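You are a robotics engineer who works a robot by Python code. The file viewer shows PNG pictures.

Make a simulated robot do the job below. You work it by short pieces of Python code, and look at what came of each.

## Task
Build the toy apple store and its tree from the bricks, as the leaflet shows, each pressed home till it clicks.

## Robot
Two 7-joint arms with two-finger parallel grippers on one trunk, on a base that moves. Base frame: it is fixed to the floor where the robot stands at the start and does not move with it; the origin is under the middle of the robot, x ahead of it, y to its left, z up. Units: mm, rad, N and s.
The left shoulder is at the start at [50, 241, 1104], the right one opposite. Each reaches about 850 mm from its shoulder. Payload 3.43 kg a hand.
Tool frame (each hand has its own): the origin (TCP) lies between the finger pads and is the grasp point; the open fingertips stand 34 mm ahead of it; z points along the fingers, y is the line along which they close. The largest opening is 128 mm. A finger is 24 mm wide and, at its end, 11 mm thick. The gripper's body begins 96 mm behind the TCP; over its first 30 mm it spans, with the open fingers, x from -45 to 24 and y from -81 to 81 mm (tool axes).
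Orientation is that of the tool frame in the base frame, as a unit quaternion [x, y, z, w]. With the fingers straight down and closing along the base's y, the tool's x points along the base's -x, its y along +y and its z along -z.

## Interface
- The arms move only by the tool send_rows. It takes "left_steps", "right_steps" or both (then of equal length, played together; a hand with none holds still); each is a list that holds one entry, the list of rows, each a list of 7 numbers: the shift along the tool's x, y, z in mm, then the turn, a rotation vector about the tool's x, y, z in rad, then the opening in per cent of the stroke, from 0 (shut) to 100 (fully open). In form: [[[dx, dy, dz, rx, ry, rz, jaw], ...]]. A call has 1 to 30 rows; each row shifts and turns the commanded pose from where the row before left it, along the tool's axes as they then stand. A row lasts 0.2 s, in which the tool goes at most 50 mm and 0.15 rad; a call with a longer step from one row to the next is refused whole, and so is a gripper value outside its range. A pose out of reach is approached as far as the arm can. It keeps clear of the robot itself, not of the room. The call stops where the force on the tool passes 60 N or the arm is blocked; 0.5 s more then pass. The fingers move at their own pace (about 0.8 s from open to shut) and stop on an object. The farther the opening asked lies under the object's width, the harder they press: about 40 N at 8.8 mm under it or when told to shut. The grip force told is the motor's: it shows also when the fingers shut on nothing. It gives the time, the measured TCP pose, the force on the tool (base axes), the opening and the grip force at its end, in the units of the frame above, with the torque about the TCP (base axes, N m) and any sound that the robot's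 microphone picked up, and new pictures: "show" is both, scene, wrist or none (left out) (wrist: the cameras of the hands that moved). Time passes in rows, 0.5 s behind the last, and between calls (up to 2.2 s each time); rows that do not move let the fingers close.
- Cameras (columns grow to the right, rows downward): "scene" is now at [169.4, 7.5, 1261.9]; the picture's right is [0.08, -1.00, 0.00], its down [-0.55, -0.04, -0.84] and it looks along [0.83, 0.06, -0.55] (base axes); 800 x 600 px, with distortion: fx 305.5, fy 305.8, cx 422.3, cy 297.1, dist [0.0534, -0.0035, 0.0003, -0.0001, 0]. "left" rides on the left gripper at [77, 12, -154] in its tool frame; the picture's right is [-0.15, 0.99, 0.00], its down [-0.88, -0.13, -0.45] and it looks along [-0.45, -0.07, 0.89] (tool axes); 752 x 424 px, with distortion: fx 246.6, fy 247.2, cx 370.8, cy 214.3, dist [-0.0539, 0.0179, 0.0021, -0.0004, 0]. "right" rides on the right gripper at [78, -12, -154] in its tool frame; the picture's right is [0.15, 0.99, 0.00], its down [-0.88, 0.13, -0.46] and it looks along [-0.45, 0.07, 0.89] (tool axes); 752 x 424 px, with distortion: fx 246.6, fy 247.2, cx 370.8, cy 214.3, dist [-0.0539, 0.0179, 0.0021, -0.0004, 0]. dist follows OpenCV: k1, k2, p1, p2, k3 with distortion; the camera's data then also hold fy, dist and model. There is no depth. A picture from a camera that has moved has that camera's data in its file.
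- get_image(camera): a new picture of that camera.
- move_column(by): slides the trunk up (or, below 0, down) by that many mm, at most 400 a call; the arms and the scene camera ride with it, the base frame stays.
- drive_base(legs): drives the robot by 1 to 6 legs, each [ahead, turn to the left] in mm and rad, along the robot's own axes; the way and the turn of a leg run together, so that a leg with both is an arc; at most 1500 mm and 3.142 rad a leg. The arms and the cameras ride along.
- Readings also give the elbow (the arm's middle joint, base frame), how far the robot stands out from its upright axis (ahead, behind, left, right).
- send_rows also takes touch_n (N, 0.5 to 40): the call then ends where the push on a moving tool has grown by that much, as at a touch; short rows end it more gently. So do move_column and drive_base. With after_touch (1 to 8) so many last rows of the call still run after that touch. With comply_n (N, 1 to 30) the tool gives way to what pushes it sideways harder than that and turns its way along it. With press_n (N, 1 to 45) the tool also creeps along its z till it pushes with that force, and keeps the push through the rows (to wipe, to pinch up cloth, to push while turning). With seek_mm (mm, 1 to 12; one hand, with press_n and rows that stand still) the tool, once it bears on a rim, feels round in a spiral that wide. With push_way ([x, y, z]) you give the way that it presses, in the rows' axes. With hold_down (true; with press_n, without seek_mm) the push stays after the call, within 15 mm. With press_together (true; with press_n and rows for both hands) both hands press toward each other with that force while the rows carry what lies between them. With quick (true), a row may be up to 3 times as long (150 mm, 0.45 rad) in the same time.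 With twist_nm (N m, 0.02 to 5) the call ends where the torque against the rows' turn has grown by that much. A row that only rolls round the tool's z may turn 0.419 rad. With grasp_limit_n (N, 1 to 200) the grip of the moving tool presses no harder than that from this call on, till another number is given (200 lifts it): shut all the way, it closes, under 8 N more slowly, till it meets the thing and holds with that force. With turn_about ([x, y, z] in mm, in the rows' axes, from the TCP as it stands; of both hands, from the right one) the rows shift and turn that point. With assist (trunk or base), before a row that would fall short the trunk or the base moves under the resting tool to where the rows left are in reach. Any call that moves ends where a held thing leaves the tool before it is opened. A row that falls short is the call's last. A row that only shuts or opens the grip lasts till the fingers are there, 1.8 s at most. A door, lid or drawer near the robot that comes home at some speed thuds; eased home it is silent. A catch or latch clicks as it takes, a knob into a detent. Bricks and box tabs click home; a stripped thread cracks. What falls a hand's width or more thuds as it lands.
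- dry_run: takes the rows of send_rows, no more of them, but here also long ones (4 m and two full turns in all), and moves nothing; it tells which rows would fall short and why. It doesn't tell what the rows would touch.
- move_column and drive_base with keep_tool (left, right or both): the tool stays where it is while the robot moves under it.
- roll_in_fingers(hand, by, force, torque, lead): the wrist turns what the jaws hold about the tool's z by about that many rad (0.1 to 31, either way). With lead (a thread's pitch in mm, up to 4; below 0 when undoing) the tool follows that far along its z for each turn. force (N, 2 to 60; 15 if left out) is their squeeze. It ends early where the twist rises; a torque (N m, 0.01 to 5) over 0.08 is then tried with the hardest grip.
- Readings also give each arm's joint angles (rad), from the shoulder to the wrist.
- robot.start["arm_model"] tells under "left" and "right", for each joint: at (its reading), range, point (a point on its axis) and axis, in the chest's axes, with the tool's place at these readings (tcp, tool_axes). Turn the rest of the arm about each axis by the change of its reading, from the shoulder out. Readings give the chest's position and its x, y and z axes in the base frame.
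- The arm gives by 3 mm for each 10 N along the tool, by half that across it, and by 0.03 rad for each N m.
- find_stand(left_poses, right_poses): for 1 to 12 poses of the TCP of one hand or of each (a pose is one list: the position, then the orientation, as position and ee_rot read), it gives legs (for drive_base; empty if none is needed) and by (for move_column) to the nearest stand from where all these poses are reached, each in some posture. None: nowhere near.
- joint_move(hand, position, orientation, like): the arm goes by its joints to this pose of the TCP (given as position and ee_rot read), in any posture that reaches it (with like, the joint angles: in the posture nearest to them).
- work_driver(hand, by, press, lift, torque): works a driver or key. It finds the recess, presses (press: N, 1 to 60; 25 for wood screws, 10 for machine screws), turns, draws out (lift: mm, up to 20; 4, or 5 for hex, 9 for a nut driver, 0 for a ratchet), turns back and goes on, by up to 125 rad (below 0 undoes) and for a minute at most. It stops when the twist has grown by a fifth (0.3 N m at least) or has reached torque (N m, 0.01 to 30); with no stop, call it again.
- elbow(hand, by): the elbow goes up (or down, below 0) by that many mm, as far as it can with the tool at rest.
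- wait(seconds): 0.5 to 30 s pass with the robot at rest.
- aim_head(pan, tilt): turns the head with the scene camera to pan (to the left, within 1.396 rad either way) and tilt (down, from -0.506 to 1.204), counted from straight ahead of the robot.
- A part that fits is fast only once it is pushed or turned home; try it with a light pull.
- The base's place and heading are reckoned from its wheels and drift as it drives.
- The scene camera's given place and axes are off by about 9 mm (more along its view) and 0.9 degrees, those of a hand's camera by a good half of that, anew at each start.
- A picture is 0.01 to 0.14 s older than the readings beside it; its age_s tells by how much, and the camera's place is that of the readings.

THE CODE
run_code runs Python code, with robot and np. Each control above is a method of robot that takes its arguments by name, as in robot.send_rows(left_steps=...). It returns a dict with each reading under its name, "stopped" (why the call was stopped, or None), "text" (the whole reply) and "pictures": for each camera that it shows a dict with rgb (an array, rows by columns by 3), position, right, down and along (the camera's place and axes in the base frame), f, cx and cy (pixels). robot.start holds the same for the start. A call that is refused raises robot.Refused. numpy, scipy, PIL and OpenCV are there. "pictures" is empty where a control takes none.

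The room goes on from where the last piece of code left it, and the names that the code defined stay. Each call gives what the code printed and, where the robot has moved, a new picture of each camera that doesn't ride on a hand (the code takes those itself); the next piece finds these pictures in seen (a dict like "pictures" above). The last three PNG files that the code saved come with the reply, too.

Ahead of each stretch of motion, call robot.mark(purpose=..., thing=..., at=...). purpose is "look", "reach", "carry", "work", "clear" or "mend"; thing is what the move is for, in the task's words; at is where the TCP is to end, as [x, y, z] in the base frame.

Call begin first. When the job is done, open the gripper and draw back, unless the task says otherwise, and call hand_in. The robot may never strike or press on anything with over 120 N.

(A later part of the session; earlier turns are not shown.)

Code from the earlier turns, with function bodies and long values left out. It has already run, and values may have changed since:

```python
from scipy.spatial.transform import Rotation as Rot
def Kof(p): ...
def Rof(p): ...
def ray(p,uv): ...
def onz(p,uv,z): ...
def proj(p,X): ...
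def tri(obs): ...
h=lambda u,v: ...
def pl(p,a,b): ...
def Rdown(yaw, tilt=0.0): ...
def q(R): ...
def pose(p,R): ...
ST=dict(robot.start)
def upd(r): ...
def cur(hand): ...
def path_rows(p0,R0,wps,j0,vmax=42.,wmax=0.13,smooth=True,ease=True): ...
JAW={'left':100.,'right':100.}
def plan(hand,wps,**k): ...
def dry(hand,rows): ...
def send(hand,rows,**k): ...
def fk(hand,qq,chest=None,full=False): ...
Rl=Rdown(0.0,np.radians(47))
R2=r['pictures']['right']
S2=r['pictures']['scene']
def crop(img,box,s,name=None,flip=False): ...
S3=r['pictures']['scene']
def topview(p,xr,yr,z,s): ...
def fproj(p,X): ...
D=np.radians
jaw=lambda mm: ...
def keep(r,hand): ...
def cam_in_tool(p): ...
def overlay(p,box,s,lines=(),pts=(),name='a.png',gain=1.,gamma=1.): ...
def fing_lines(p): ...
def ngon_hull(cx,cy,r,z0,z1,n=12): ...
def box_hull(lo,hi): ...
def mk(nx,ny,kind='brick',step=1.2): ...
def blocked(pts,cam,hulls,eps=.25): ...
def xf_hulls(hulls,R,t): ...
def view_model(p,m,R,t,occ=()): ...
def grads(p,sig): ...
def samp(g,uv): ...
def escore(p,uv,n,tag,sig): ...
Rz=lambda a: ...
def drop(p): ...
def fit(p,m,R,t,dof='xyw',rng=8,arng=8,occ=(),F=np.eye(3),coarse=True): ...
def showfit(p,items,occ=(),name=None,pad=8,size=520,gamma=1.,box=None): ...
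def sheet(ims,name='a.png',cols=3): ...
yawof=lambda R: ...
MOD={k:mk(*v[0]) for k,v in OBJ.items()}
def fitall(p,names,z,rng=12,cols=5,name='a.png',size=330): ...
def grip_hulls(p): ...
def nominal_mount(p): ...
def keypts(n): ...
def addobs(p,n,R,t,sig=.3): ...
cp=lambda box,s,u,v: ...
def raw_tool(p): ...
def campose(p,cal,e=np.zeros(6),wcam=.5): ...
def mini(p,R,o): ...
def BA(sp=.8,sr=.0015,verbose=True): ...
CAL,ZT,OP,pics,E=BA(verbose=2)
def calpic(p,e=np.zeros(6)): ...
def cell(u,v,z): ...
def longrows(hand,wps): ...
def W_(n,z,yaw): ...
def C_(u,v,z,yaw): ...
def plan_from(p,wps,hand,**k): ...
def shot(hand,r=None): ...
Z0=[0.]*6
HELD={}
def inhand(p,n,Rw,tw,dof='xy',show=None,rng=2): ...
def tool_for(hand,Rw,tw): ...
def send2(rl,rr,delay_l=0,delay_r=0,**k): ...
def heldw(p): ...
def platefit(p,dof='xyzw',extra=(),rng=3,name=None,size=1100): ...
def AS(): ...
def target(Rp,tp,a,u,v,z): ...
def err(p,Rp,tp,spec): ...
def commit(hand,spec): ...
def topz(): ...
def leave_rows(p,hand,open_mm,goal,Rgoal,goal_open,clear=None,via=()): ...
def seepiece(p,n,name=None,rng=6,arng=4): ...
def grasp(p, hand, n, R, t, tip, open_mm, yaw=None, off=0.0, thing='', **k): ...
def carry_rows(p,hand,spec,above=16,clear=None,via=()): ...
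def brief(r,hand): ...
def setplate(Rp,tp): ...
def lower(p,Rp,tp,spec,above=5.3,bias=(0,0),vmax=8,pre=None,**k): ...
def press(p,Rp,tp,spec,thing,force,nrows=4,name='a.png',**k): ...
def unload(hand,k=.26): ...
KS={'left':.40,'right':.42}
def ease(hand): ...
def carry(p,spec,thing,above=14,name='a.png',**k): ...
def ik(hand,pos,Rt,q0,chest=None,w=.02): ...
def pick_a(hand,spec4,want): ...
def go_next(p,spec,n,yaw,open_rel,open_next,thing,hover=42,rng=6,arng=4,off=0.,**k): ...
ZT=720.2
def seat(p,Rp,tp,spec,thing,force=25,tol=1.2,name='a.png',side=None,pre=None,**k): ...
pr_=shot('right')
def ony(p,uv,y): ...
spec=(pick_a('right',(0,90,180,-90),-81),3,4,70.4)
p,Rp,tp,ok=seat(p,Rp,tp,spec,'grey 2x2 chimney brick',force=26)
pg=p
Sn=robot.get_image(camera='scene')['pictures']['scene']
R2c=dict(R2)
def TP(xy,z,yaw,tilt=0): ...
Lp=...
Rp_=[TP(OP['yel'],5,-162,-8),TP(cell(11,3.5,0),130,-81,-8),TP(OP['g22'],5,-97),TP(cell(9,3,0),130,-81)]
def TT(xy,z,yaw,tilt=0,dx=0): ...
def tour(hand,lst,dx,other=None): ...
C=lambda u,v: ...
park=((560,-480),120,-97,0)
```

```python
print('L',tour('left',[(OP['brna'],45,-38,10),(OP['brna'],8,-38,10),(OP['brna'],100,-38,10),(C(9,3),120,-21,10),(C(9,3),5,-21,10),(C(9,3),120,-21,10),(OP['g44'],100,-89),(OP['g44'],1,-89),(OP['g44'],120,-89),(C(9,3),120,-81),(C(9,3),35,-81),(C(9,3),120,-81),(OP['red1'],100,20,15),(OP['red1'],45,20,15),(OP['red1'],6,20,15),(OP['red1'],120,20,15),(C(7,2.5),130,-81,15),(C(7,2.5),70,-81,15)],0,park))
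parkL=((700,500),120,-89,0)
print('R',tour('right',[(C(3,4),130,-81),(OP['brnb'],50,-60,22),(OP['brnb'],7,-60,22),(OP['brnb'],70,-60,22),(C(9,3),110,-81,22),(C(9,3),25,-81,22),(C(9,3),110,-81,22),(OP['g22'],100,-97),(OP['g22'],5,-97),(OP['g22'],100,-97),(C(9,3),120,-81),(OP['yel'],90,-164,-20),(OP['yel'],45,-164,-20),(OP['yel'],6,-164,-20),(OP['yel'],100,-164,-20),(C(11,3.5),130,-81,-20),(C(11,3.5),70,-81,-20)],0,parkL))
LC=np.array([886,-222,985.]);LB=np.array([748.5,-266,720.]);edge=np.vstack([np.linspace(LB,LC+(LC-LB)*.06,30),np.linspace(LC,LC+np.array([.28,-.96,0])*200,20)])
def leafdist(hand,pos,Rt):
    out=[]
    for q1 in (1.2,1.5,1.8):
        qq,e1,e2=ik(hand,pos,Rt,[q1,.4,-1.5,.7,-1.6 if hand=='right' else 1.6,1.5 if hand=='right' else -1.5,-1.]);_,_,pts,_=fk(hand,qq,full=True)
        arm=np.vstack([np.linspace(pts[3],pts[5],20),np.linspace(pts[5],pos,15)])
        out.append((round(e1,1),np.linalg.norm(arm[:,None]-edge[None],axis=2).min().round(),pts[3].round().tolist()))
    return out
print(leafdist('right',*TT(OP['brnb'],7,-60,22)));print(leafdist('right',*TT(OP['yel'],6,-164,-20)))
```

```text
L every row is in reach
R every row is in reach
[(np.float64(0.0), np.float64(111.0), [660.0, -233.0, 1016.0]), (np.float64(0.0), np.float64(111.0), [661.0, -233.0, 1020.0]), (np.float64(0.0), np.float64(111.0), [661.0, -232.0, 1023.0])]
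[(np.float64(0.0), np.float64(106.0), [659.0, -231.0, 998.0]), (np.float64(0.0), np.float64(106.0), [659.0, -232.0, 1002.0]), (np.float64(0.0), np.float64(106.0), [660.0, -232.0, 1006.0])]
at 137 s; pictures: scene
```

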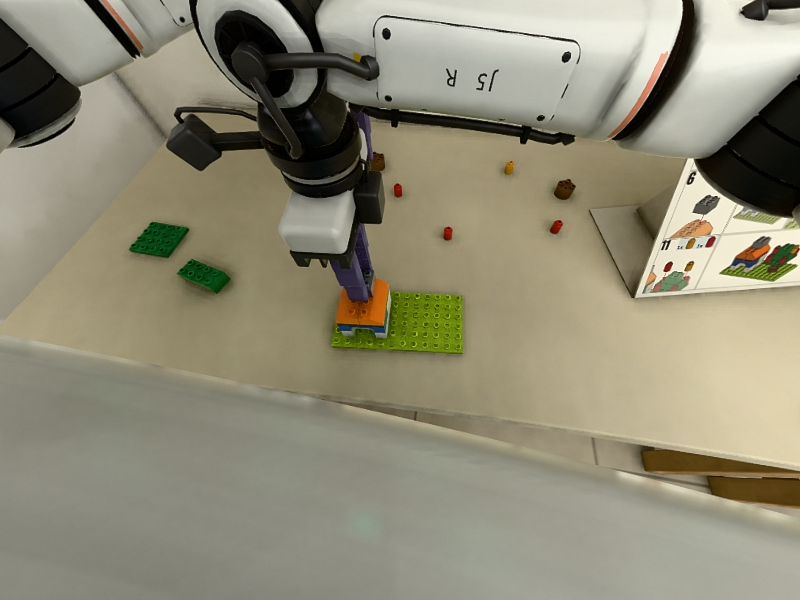

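```python
def ease(hand):
    Fz=ST[hand+'_ft_force'][2];Rt=cur(hand)[1]
    return [[*map(float,Rt.T@np.array([0,0,KS[hand]*Fz])),0,0,0,0.]] if Fz>2.5 else []
e=ease('right');commit('right',spec)
gR,RgR=TT(OP['brnb'],48,-60,22);gL,RgL=TT(OP['brna'],42,-38,10)
rr=e+leave_rows(pg,'right',42,gR,RgR,56,via=[([735,40,ZT+34+118],Rdown(D(-75),D(8))),([880,-95,ZT+34+75],Rdown(D(-62),D(20)))])
rr=rr[:2]+[rr[1]]+rr[2:]
rl=plan('left',[(gL+[-20,0,12],Rdown(D(-50),D(8)),jaw(56)),(gL,RgL,jaw(56))])
dl=max(0,len(rr)-len(rl))
d=send2(rl,rr,delay_l=dl,dry=True);print(len(rl),len(rr),d)
assert 'every' in d
robot.mark(purpose='reach',thing='brown round trunk brick',at=gL.tolist())
r=send2(rl,rr,delay_l=dl,show='wrist');brief(r,'left');brief(r,'right');print(r['right_elbow'])
pl_=shot('left',r);pr_=shot('right',r)
Ra,ta,s,im1=seepiece(pl_,'brna',arng=8);Rb,tb,s,im2=seepiece(pr_,'brnb',arng=8);sheet([im1,im2],'a.png')
crop(pr_['rgb'],(0,0,752,424),1.5,'b.png')
```

```text
10 16 every row is in reach
t 141.4 pos [964.0, 216.5, 795.5] F [0.3, 0.0, -1.1] w 55.9 gf 0.1 q [1.457, 0.361, -1.316, 0.756, 1.393, -1.478, -0.295] chest z 1040.0
t 141.4 pos [958.5, -151.0, 798.2] F [-0.6, 0.5, 0.9] w 56.3 gf 0.0 q [1.599, 0.045, -1.775, 0.689, -1.777, 1.513, -1.438] chest z 1040.0
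[661.0, -238.6, 1046.7]
see brna [967.99 215.23] shift [0.56 1.74] yaw -7.6 score 0.63
see brnb [ 963.31 -160.55] shift [-0.27  1.65] yaw 30.0 score 0.63
at 141 s; pictures: scene, a.png, b.png
```

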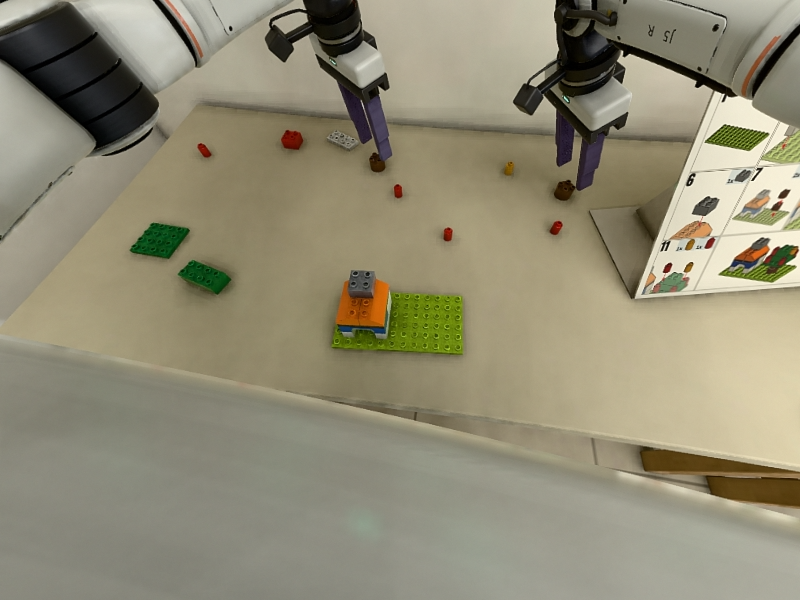

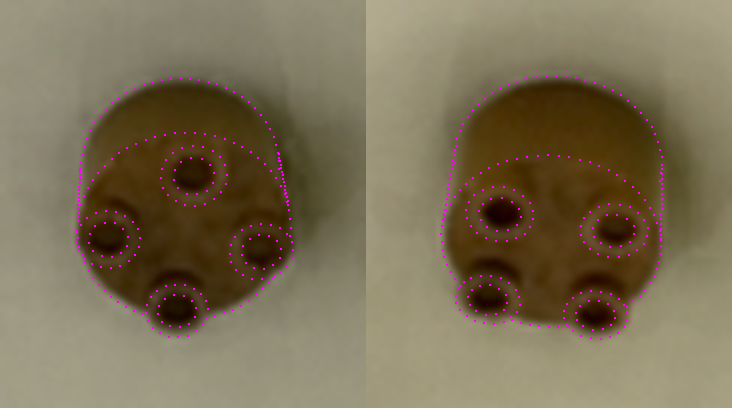

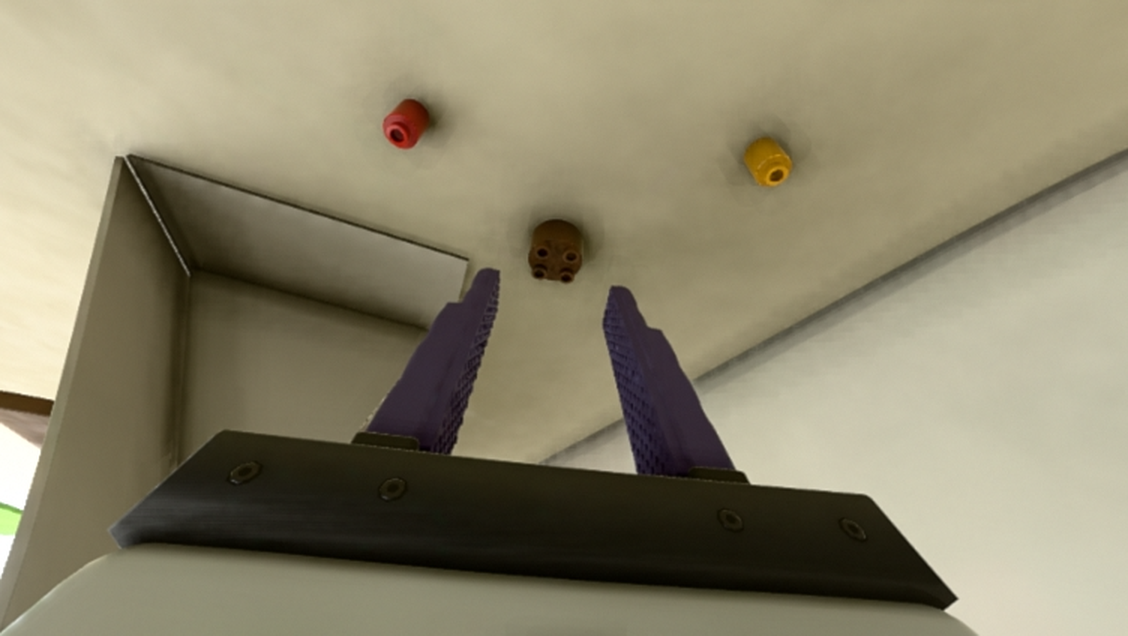

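```python
def grasp_rows(p,t,yaw,tilt,tip,open_mm,shift=0.):
    """shift: fingertip centre from the piece's axis, level, toward the camera side"""
    hand=p['cam'];Rg=Rdown(D(yaw),D(tilt));xd=-np.array([np.cos(D(yaw)),np.sin(D(yaw)),0])
    tg=np.array([t[0],t[1],ZT+tip])+shift*xd-34*Rg[:,2];hz=p['tcp'][2]-tg[2]
    return plan_from(p,[(tg+[0,0,hz*.55],Rg,(JAW[hand]+jaw(open_mm))/2),(tg,Rg,jaw(open_mm))],hand,vmax=18)+[Z0+[0.]],tg
def inhand2(p,n,Rw,tw,dof='xyw',rng=3,arng=4):
    R,t,s=fit(p,MOD[n],Rw,[tw[0],tw[1],ZT],dof,rng=rng,arng=arng)
    HELD[p['cam']]=(n,p['Rt'].T@R,p['Rt'].T@(t-p['tcp']));print('in hand',n,HELD[p['cam']][2],'yaw',round(yawof(R),1),'moved',t[:2]-tw[:2],'score',round(s,2))
    return showfit(p,[(MOD[n],R,t)],pad=16,size=560,gamma=.65)
rl,tgl=grasp_rows(pl_,ta,-38,10,8.8,46,-1);rr,tgr=grasp_rows(pr_,tb,-60,22,6.8,46,-2.5)
n_=max(len(rl),len(rr));d=send2(rl,rr,delay_l=n_-len(rl),delay_r=n_-len(rr),dry=True);assert 'every' in d,d
robot.mark(purpose='reach',thing='brown round trunk bricks',at=tgl.tolist())
r=send2(rl,rr,delay_l=n_-len(rl),delay_r=n_-len(rr),show='wrist');brief(r,'left');brief(r,'right')
p=shot('left',r);pr_=shot('right',r);print(tgl,p['tcp'],tgr,pr_['tcp'])
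sheet([inhand2(p,'brna',Ra,ta),inhand2(pr_,'brnb',Rb,tb)],'a.png')
```

```text
t 144.1 pos [963.5, 217.7, 762.2] F [0.4, -0.2, -0.6] w 30.4 gf 40.2 q [1.4, 0.367, -1.314, 0.763, 1.368, -1.421, -0.29] chest z 1040.0
t 144.1 pos [957.4, -151.8, 760.1] F [1.0, -0.1, -0.4] w 29.5 gf 39.7 q [1.536, 0.033, -1.794, 0.67, -1.798, 1.456, -1.417] chest z 1040.0
[964.12 218.25 762.48] [963.63 217.77 762.39] [ 958.19 -151.69  758.52] [ 957.23 -151.63  760.04]
in hand brna [ 1.94 -0.06 42.48] yaw -7.4 moved [-0.09 -0.63] score 0.61
in hand brnb [ 3.48  0.27 41.59] yaw 30.3 moved [ 0.25 -1.79] score 0.62
at 144 s; pictures: scene, a.png
```

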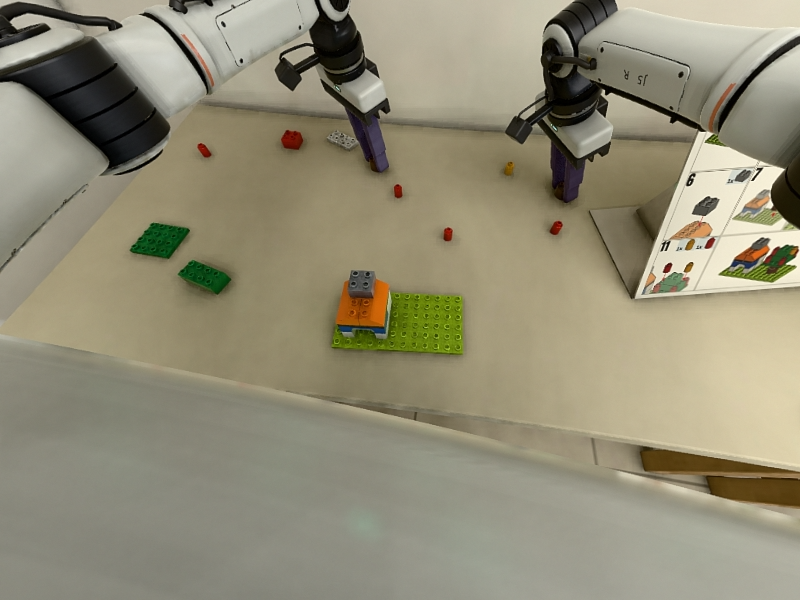

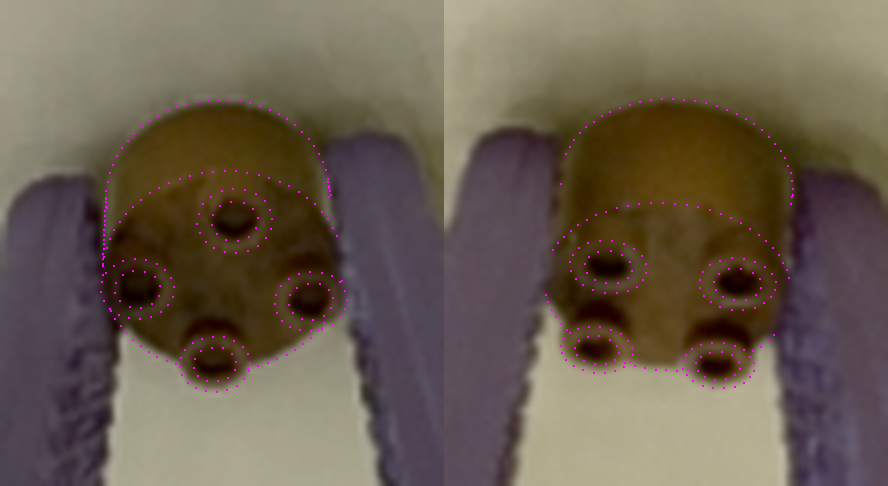

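```python
def press(p,Rp,tp,spec,thing,force,nrows=4,name='a.png',**k):
    hand=p['cam'];Rw,tw=target(Rp,tp,*spec)
    if p['Rt'][2,2]>-np.cos(D(2)): k['push_way']=(p['Rt'].T@[0,0,-1.]).tolist()
    robot.mark(purpose='work',thing=thing,at=tool_for(hand,Rw,tw)[0].tolist())
    r=send(hand,[Z0+[0.]]*nrows,press_n=force,show='wrist',**k);brief(r,hand)
    p=shot(hand,r);Rp,tp=platefit(p,name=name,rng=2);e,a=err(p,Rp,tp,spec);setplate(Rp,tp)
    return p,Rp,tp,('click' in r['text'].split('heard:')[-1] if 'heard:' in r['text'] else False)
spec=(pick_a('left',(0,90,180,-90),-21),9,3,6.4)
p,Rp,tp=carry(p,spec,'brown round trunk brick',above=15,name='c.png',clear=ZT+60)
```

```text
place yaw -22.0 a 90
13 rows every row is in reach
t 147.1 pos [635.8, 37.0, 785.5] F [-1.0, -0.8, -0.7] w 30.4 gf 39.9 q [1.36, 0.415, -1.457, 2.204, 1.262, -1.674, 1.367] chest z 1039.4
plate shift [ 0.74 -1.03 -0.51] turn [ 0.    0.   -0.01] score 0.66
brick off target (u,v,z) [ 0.51  1.49 17.15] deg [-0.11 -0.12 -0.05]
at 147 s; pictures: scene, c.png
```

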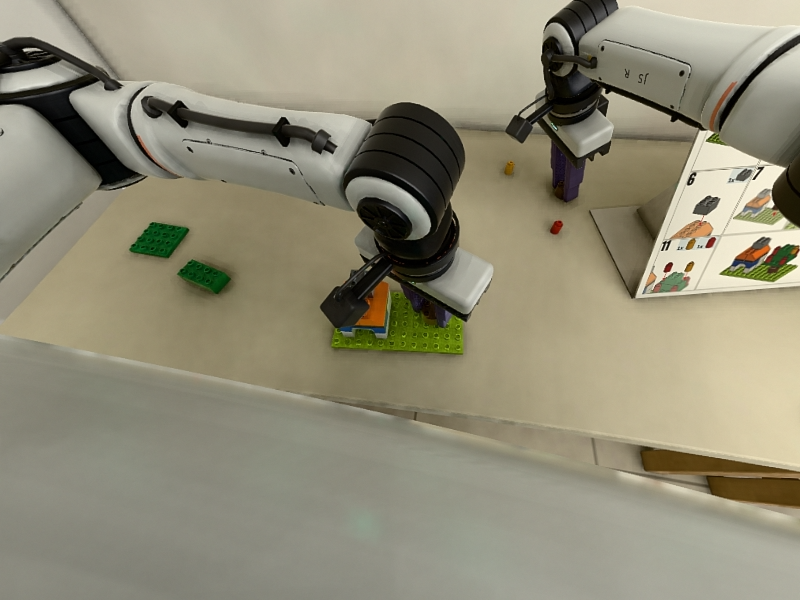

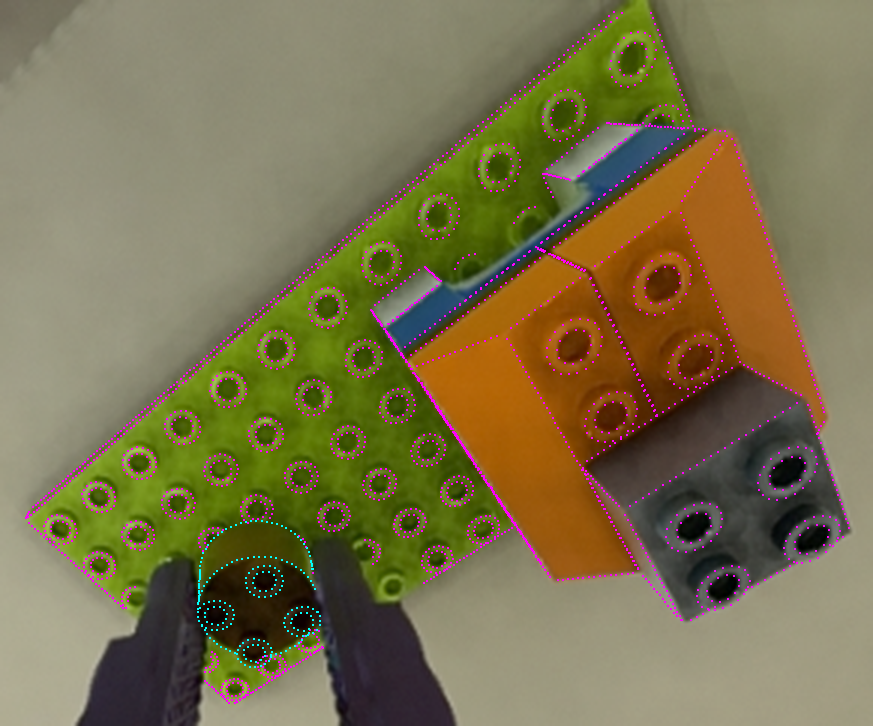

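```python
p,Rp,tp,ok=seat(p,Rp,tp,spec,'brown round trunk brick',force=24);print(ok)
showfit(p,[heldw(p)],name='b.png',pad=25,size=700,gamma=.6)
```

```text
lowered None [-0.1, -0.4, -0.7]
plate shift [ 0.22 -1.27 -0.05] turn [ 0.    0.   -0.09] score 0.66
brick off target (u,v,z) [ 0.66 -0.41  6.4 ] deg [-0.14 -0.19 -0.1 ]
t 149.0 pos [633.9, 36.2, 767.9] F [-2.3, 1.8, 24.3] w 30.4 gf 39.8 q [1.325, 0.419, -1.492, 2.204, 1.203, -1.649, 1.367] chest z 1039.8
   > heard: click
plate shift [ 0.62 -2.4  -0.72] turn [ 0.    0.   -0.21] score 0.66
brick off target (u,v,z) [ 0.07 -0.03  0.35] deg [ 0.26 -0.39  0.05]
True
at 149 s; pictures: scene, a.png, b.png
```

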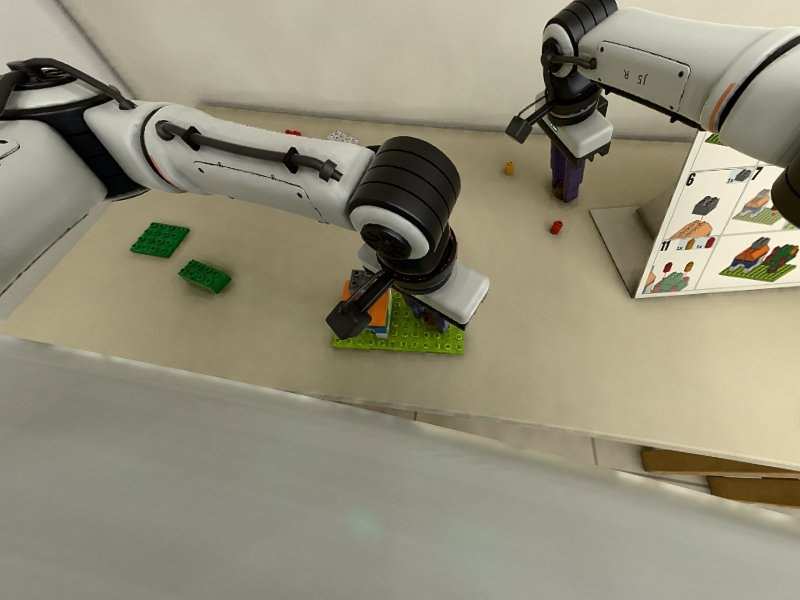

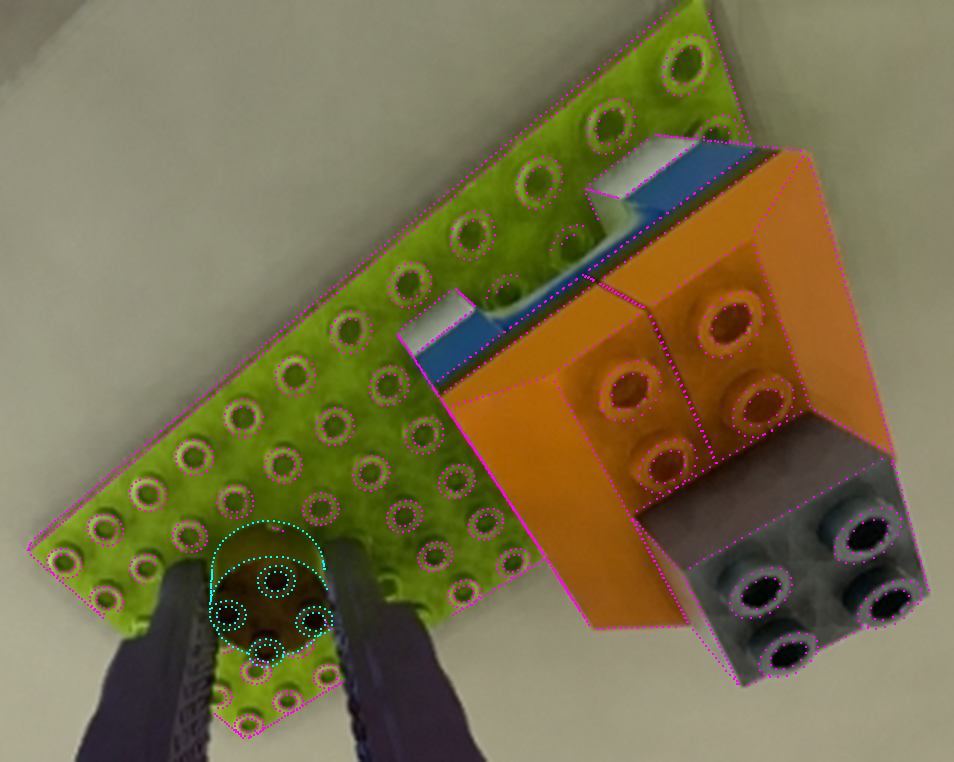

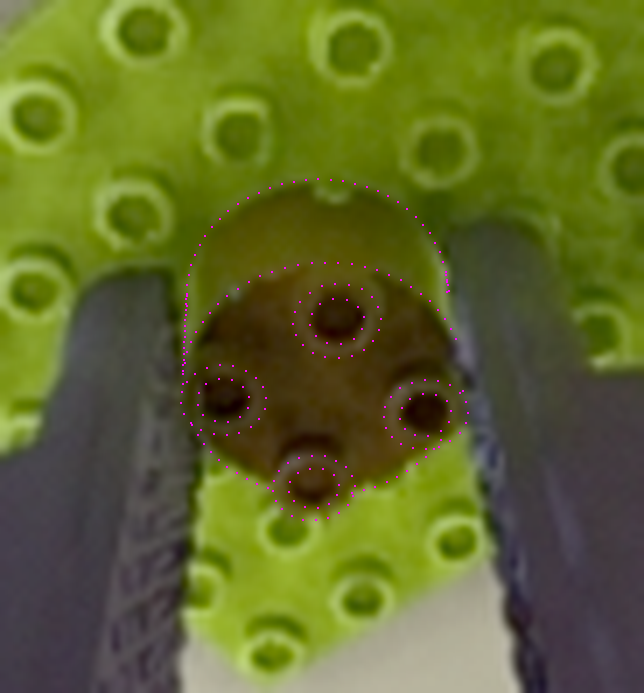

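```python
e=ease('left');commit('left',spec)
gL,RgL=TT(OP['g44'],36,-88.7)
rl=e+leave_rows(p,'left',44,gL,RgL,84,via=[([650,200,ZT+34+122],Rdown(D(-48),D(5))),([685,430,ZT+34+85],Rdown(D(-82)))])
rl=rl[:2]+[rl[1]]+rl[2:]
spec=(pick_a('right',(0,90,180,-90),-81),9,3,25.6)
rr,tg=carry_rows(pr_,'right',spec,above=15,clear=ZT+50)
dr=max(0,len(rl)+1-len(rr));d=send2(rl,rr,delay_r=dr,dry=True);print(len(rl),len(rr),d);assert 'every' in d
robot.mark(purpose='carry',thing='brown round trunk brick',at=tg.tolist())
r=send2(rl,rr,delay_r=dr,show='wrist');brief(r,'left');brief(r,'right')
pl_=shot('left',r);p=shot('right',r)
Rp,tp=platefit(p,name='c.png',rng=6);err(p,Rp,tp,spec)
R44,t44,s,im=seepiece(pl_,'g44','a.png')
showfit(p,[heldw(p)],name='b.png',pad=25,size=700,gamma=.6)
```

```text
place yaw -81.7 a 90
19 12 every row is in reach
t 153.7 pos [692.5, 524.0, 788.7] F [-0.5, -0.2, -0.2] w 83.6 gf 0.0 q [1.19, 1.494, -1.216, 1.649, 1.541, -1.553, -1.389] chest z 1042.6
t 153.7 pos [637.1, 46.1, 799.6] F [0.1, 0.0, -0.2] w 29.5 gf 39.2 q [1.719, -0.204, -1.77, 1.548, -1.415, 1.733, 0.003] chest z 1042.6
plate shift [-0.31  0.25 -0.09] turn [0.   0.   0.07] score 0.63
brick off target (u,v,z) [ 0.83  0.75 15.17] deg [ 0.31 -0.03  0.03]
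see g44 [695.81 522.36] shift [0.43 1.2 ] yaw 1.2 score 0.64
at 154 s; pictures: scene, c.png, a.png, b.png
```

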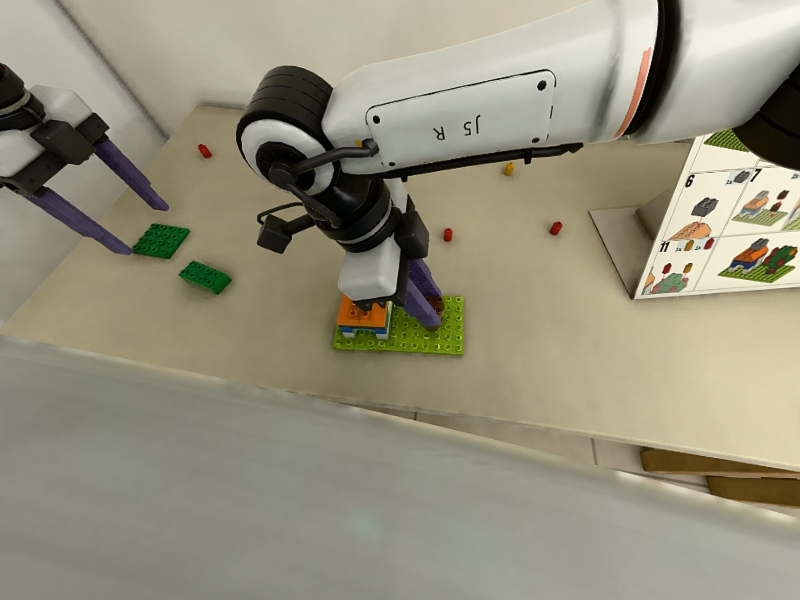

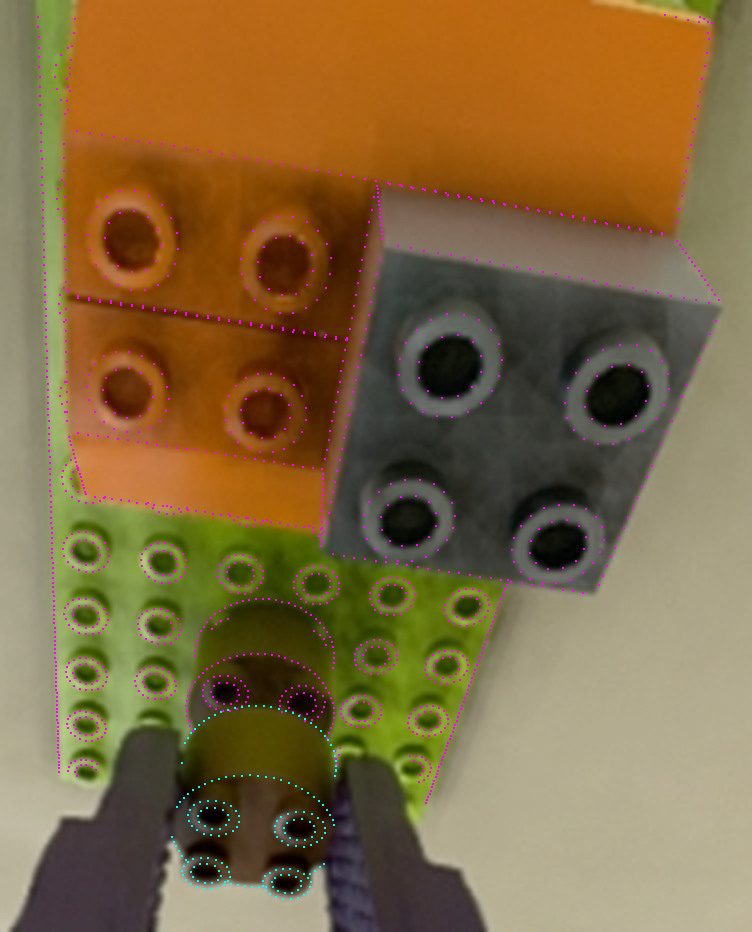

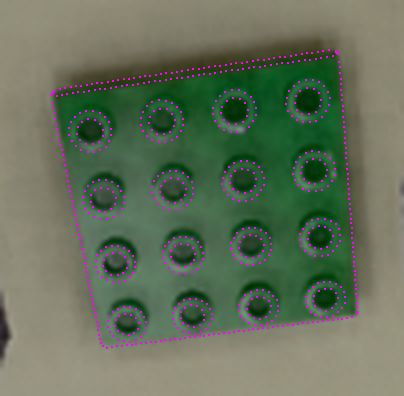

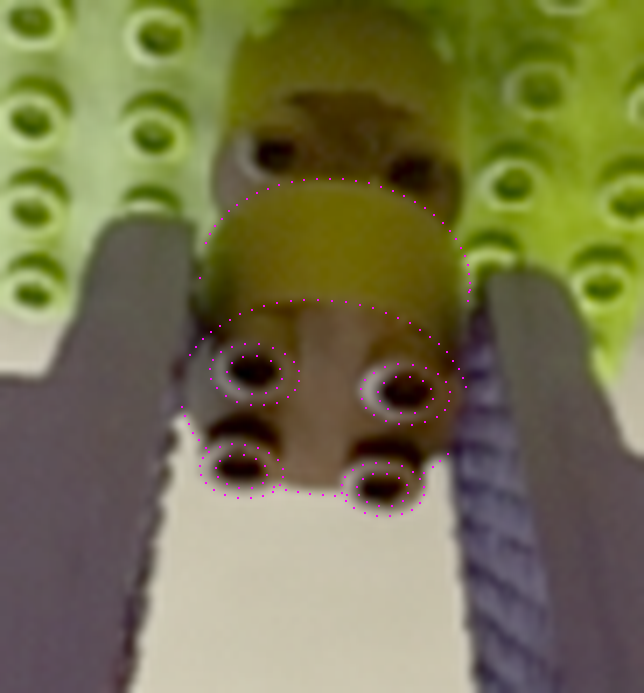

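```python
def refit(p,dof='xyw'):
    m,R,t=heldw(p);R2_,t2,s=fit(p,m,R,t,dof,coarse=False);n=HELD[p['cam']][0]
    HELD[p['cam']]=(n,p['Rt'].T@R2_,p['Rt'].T@(t2-p['tcp']));print('refit',HELD[p['cam']][2],'turn',np.degrees(Rot.from_matrix(R2_@R.T).as_rotvec()),round(s,2))
refit(p)
p,Rp,tp,ok=seat(p,Rp,tp,spec,'brown round trunk brick',force=22);print(ok)
showfit(p,[heldw(p)],name='b.png',pad=25,size=700,gamma=.6)
```

```text
refit [ 3.75  0.38 41.48] turn [ 0.   -0.    0.07] 0.66
lowered None [-0.6, -0.4, 0.8]
plate shift [-0.48  0.73 -0.43] turn [0.   0.   0.05] score 0.63
brick off target (u,v,z) [-0.1   0.14  5.76] deg [ 0.25 -0.04  0.08]
t 155.5 pos [636.1, 46.8, 785.3] F [-1.0, -1.6, 21.5] w 29.5 gf 40.1 q [1.691, -0.22, -1.799, 1.534, -1.44, 1.716, 0.003] chest z 1041.9
   > heard: click
plate shift [-1.    0.8   0.53] turn [ 0.   0.  -0.1] score 0.62
brick off target (u,v,z) [ 0.58  0.88 -0.44] deg [ 0.3  -0.48  0.37]
True
at 156 s; pictures: scene, a.png, b.png
```

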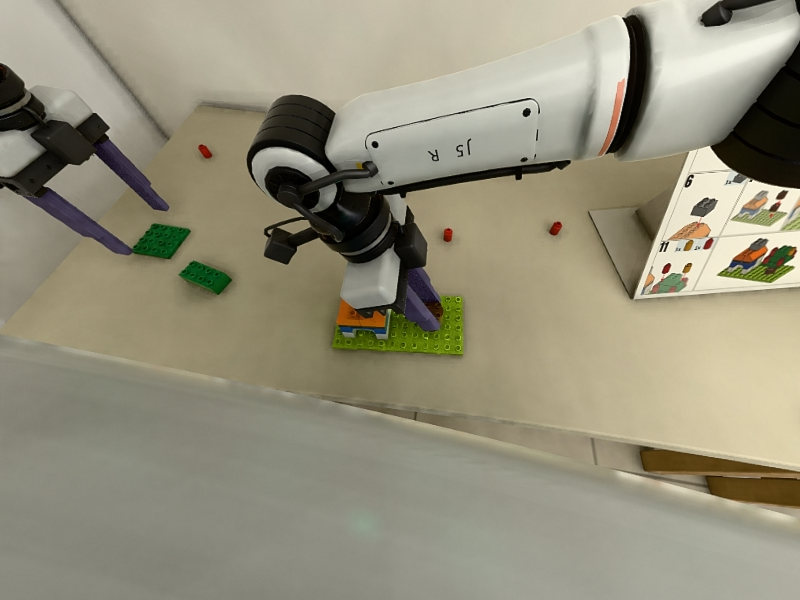

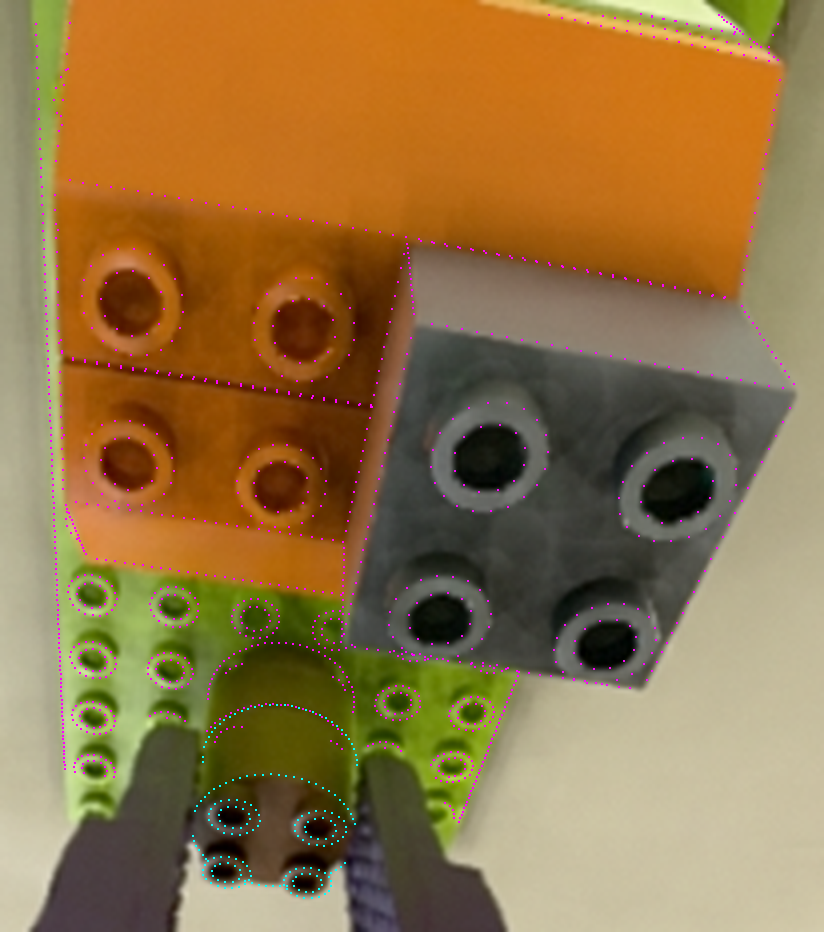

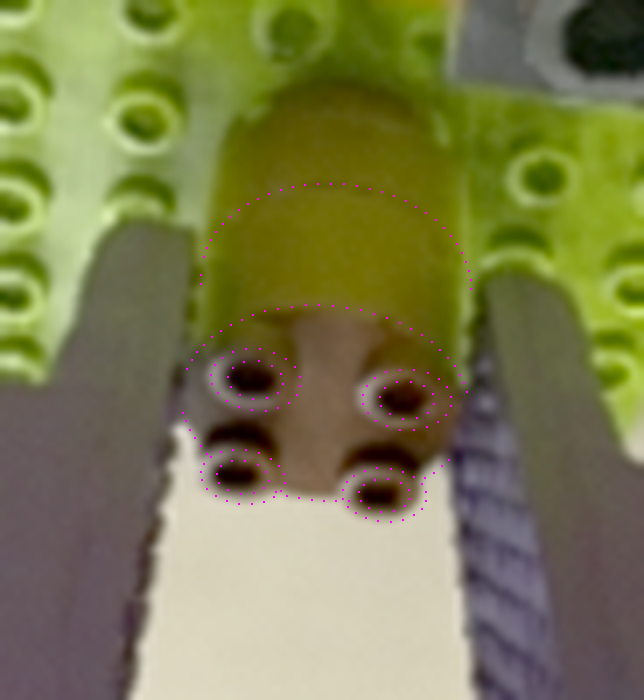

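```python
e=ease('right');commit('right',spec)
gR,RgR=TT(OP['g22'],50,-97.5)
rr=e+leave_rows(p,'right',44,gR,RgR,54,clear=ZT+62,via=[([625,-90,ZT+34+100],Rdown(D(-85),D(12))),([600,-380,ZT+34+80],Rdown(D(-95)))])
rr=rr[:2]+[rr[1]]+rr[2:]
rl,tg=grasp_rows(pl_,t44,yawof(R44)-90,0,1.5,76)
dl=max(0,len(rr)-len(rl)+1);d=send2(rl,rr,delay_l=dl,dry=True);print(len(rl),len(rr),d);assert 'every' in d
robot.mark(purpose='reach',thing='green 4x4 plate',at=tg.tolist())
r=send2(rl,rr,delay_l=dl,show='wrist');brief(r,'left');brief(r,'right')
p=shot('left',r);pr_=shot('right',r);inhand(p,'g44',R44,t44,show='b.png')
assert 60<ST['left_grip_width']<64 and HELD['left'][2][2]<37.2
spec=(pick_a('left',(0,90,180,-90),-81),9,3,44.8)
p,Rp,tp=carry(p,spec,'green 4x4 plate',above=15,name='c.png',via=[([672,330,ZT+36+118],Rdown(D(-86))),([645,130,ZT+36+122],Rdown(D(-82)))])
```

```text
4 18 every row is in reach
t 160.9 pos [697.1, 521.9, 755.4] F [-0.5, 0.0, 0.6] w 62.7 gf 39.8 q [1.138, 1.475, -1.248, 1.628, 1.527, -1.47, -1.398] chest z 1040.0
t 160.9 pos [593.6, -480.5, 796.6] F [0.1, -0.5, 1.0] w 53.8 gf 0.1 q [1.742, 1.801, -1.737, 2.079, -1.593, 1.592, -1.157] chest z 1040.0
in hand g44 [ 0.24  0.03 35.74] turn [0. 0. 0.] score 0.66
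place yaw -81.6 a 90
16 rows every row is in reach
t 164.5 pos [637.2, 33.3, 815.1] F [-0.4, -0.3, 0.2] w 62.7 gf 39.8 q [1.552, 0.365, -1.511, 2.042, 1.578, -1.63, 0.253] chest z 1038.0
plate shift [ 1.15  0.46 -0.69] turn [ 0.    0.   -0.51] score 0.61
brick off target (u,v,z) [ 0.33 -1.37 14.76] deg [0.2  0.18 0.3 ]
at 165 s; pictures: scene, b.png, c.png
```

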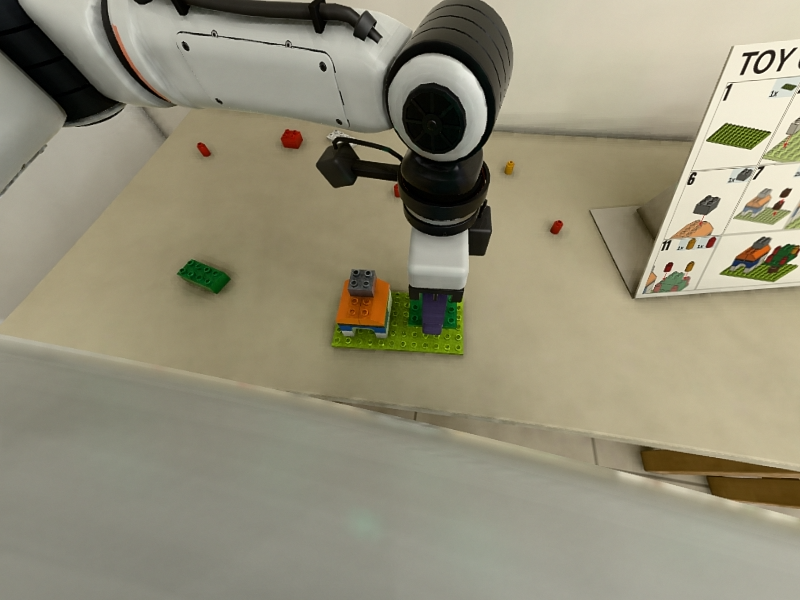

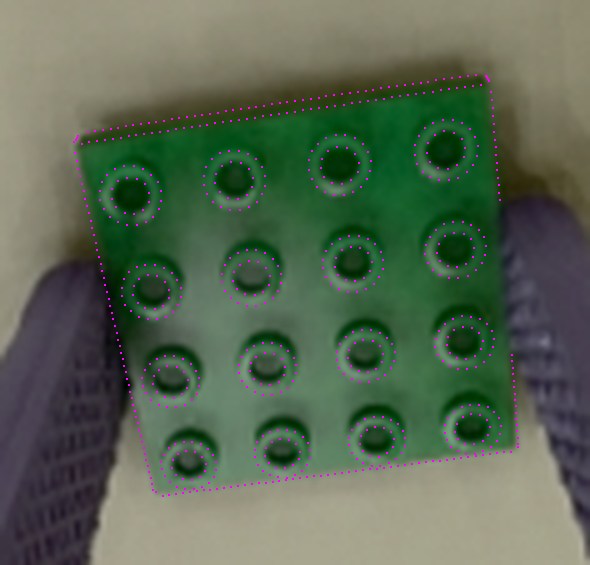

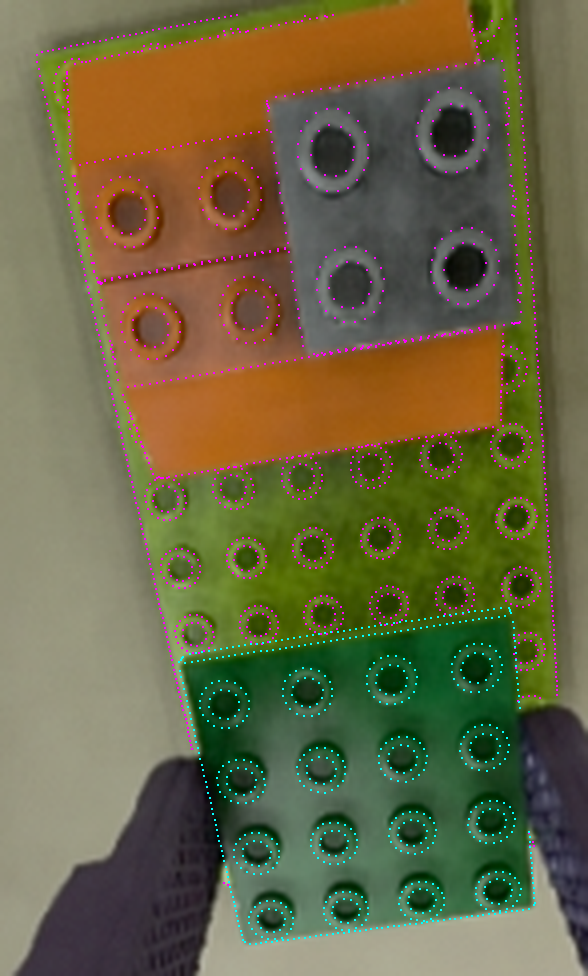

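```python
p,Rp,tp,ok=seat(p,Rp,tp,spec,'green 4x4 plate',force=23);print(ok)
```

```text
lowered None [-0.1, 1.0, -0.6]
plate shift [ 0.92  0.15 -0.46] turn [ 0.    0.   -0.39] score 0.6
brick off target (u,v,z) [-0.16  0.2   5.21] deg [0.04 0.23 0.18]
t 166.2 pos [638.3, 33.9, 801.4] F [-2.3, 2.3, 22.4] w 62.7 gf 39.7 q [1.524, 0.368, -1.534, 2.035, 1.541, -1.613, 0.243] chest z 1039.3
   > heard: click
plate shift [ 1.5  -0.64 -0.96] turn [ 0.    0.   -0.12] score 0.61
brick off target (u,v,z) [-0.38  0.1   1.08] deg [ 0.3   0.17 -0.04]
True
at 166 s; pictures: scene, a.png
```

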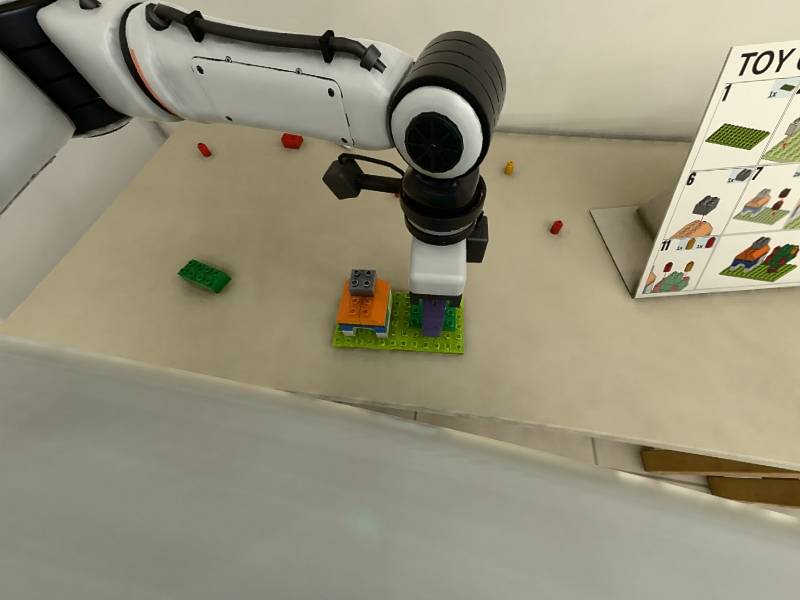

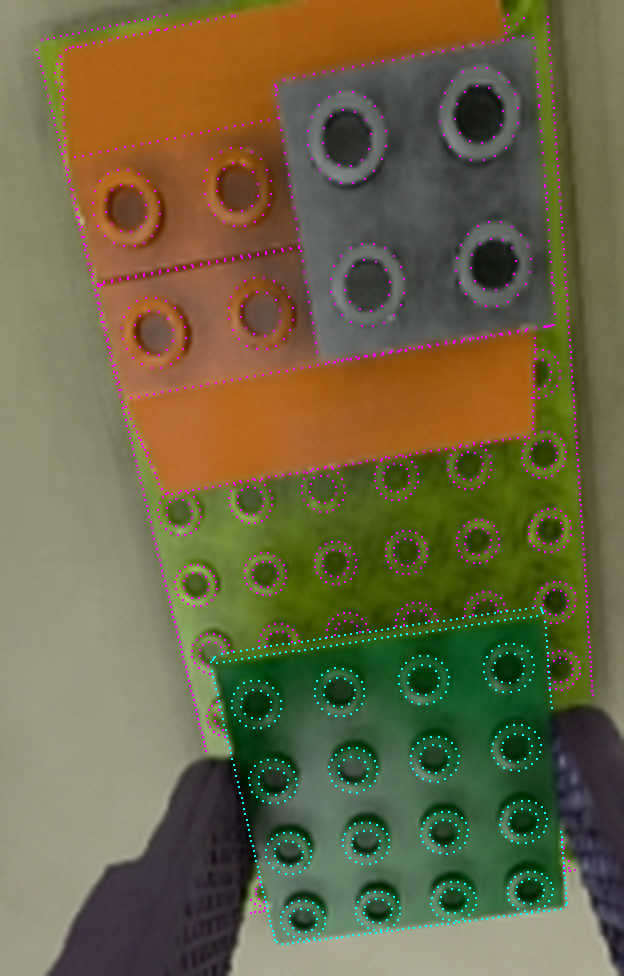

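```python
LASTH=HELD['left'];n='g24'
p,R,t,s=go_next(p,spec,n,-101.6,78,54,'green 2x4 brick',hover=44,via=[([635,150,ZT+34+124],Rdown(D(-88))),([638,340,ZT+34+100],Rdown(D(-99)))])
assert s>.55
p=grasp(p,'left',n,R,t,7.8,45,thing='green 2x4 brick');inhand(p,n,R,t,show='b.png')
assert 28<ST['left_grip_width']<33 and HELD['left'][2][2]>40
spec=(pick_a('left',(0,180),-81),9,3,51.2)
p,Rp,tp=carry(p,spec,'green 2x4 brick',above=15,name='c.png',via=[([638,290,ZT+42+114],Rdown(D(-95))),([637,130,ZT+42+120],Rdown(D(-84)))])
```

```text
15 rows every row is in reach
t 169.8 pos [636.6, 405.9, 798.1] F [0.1, -0.1, -0.1] w 54.5 gf 0.0 q [1.344, 1.564, -1.358, 2.129, 1.567, -1.569, -1.197] chest z 1037.2
see g24 [639.25 404.94] shift [-0.1   0.42] yaw 78.0 score 0.59
t 171.6 pos [639.6, 404.4, 762.4] F [0.3, 0.7, -0.5] w 30.2 gf 40.0 q [1.272, 1.548, -1.407, 2.122, 1.492, -1.463, -1.203] chest z 1037.2
in hand g24 [ 0.37  0.08 42.31] turn [0. 0. 0.] score 0.62
place yaw -81.7 a 180
13 rows every row is in reach
t 174.6 pos [639.8, 30.8, 829.1] F [0.3, 0.3, -0.1] w 30.2 gf 40.1 q [1.559, 0.36, -1.478, 2.028, 1.599, -1.651, 0.248] chest z 1040.0
plate shift [-0.12  0.91 -0.15] turn [0.   0.   0.16] score 0.59
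brick off target (u,v,z) [ 3.75  0.17 14.83] deg [ 0.04 -0.35 -0.02]
at 175 s; pictures: scene, a.png, b.png, c.png
```

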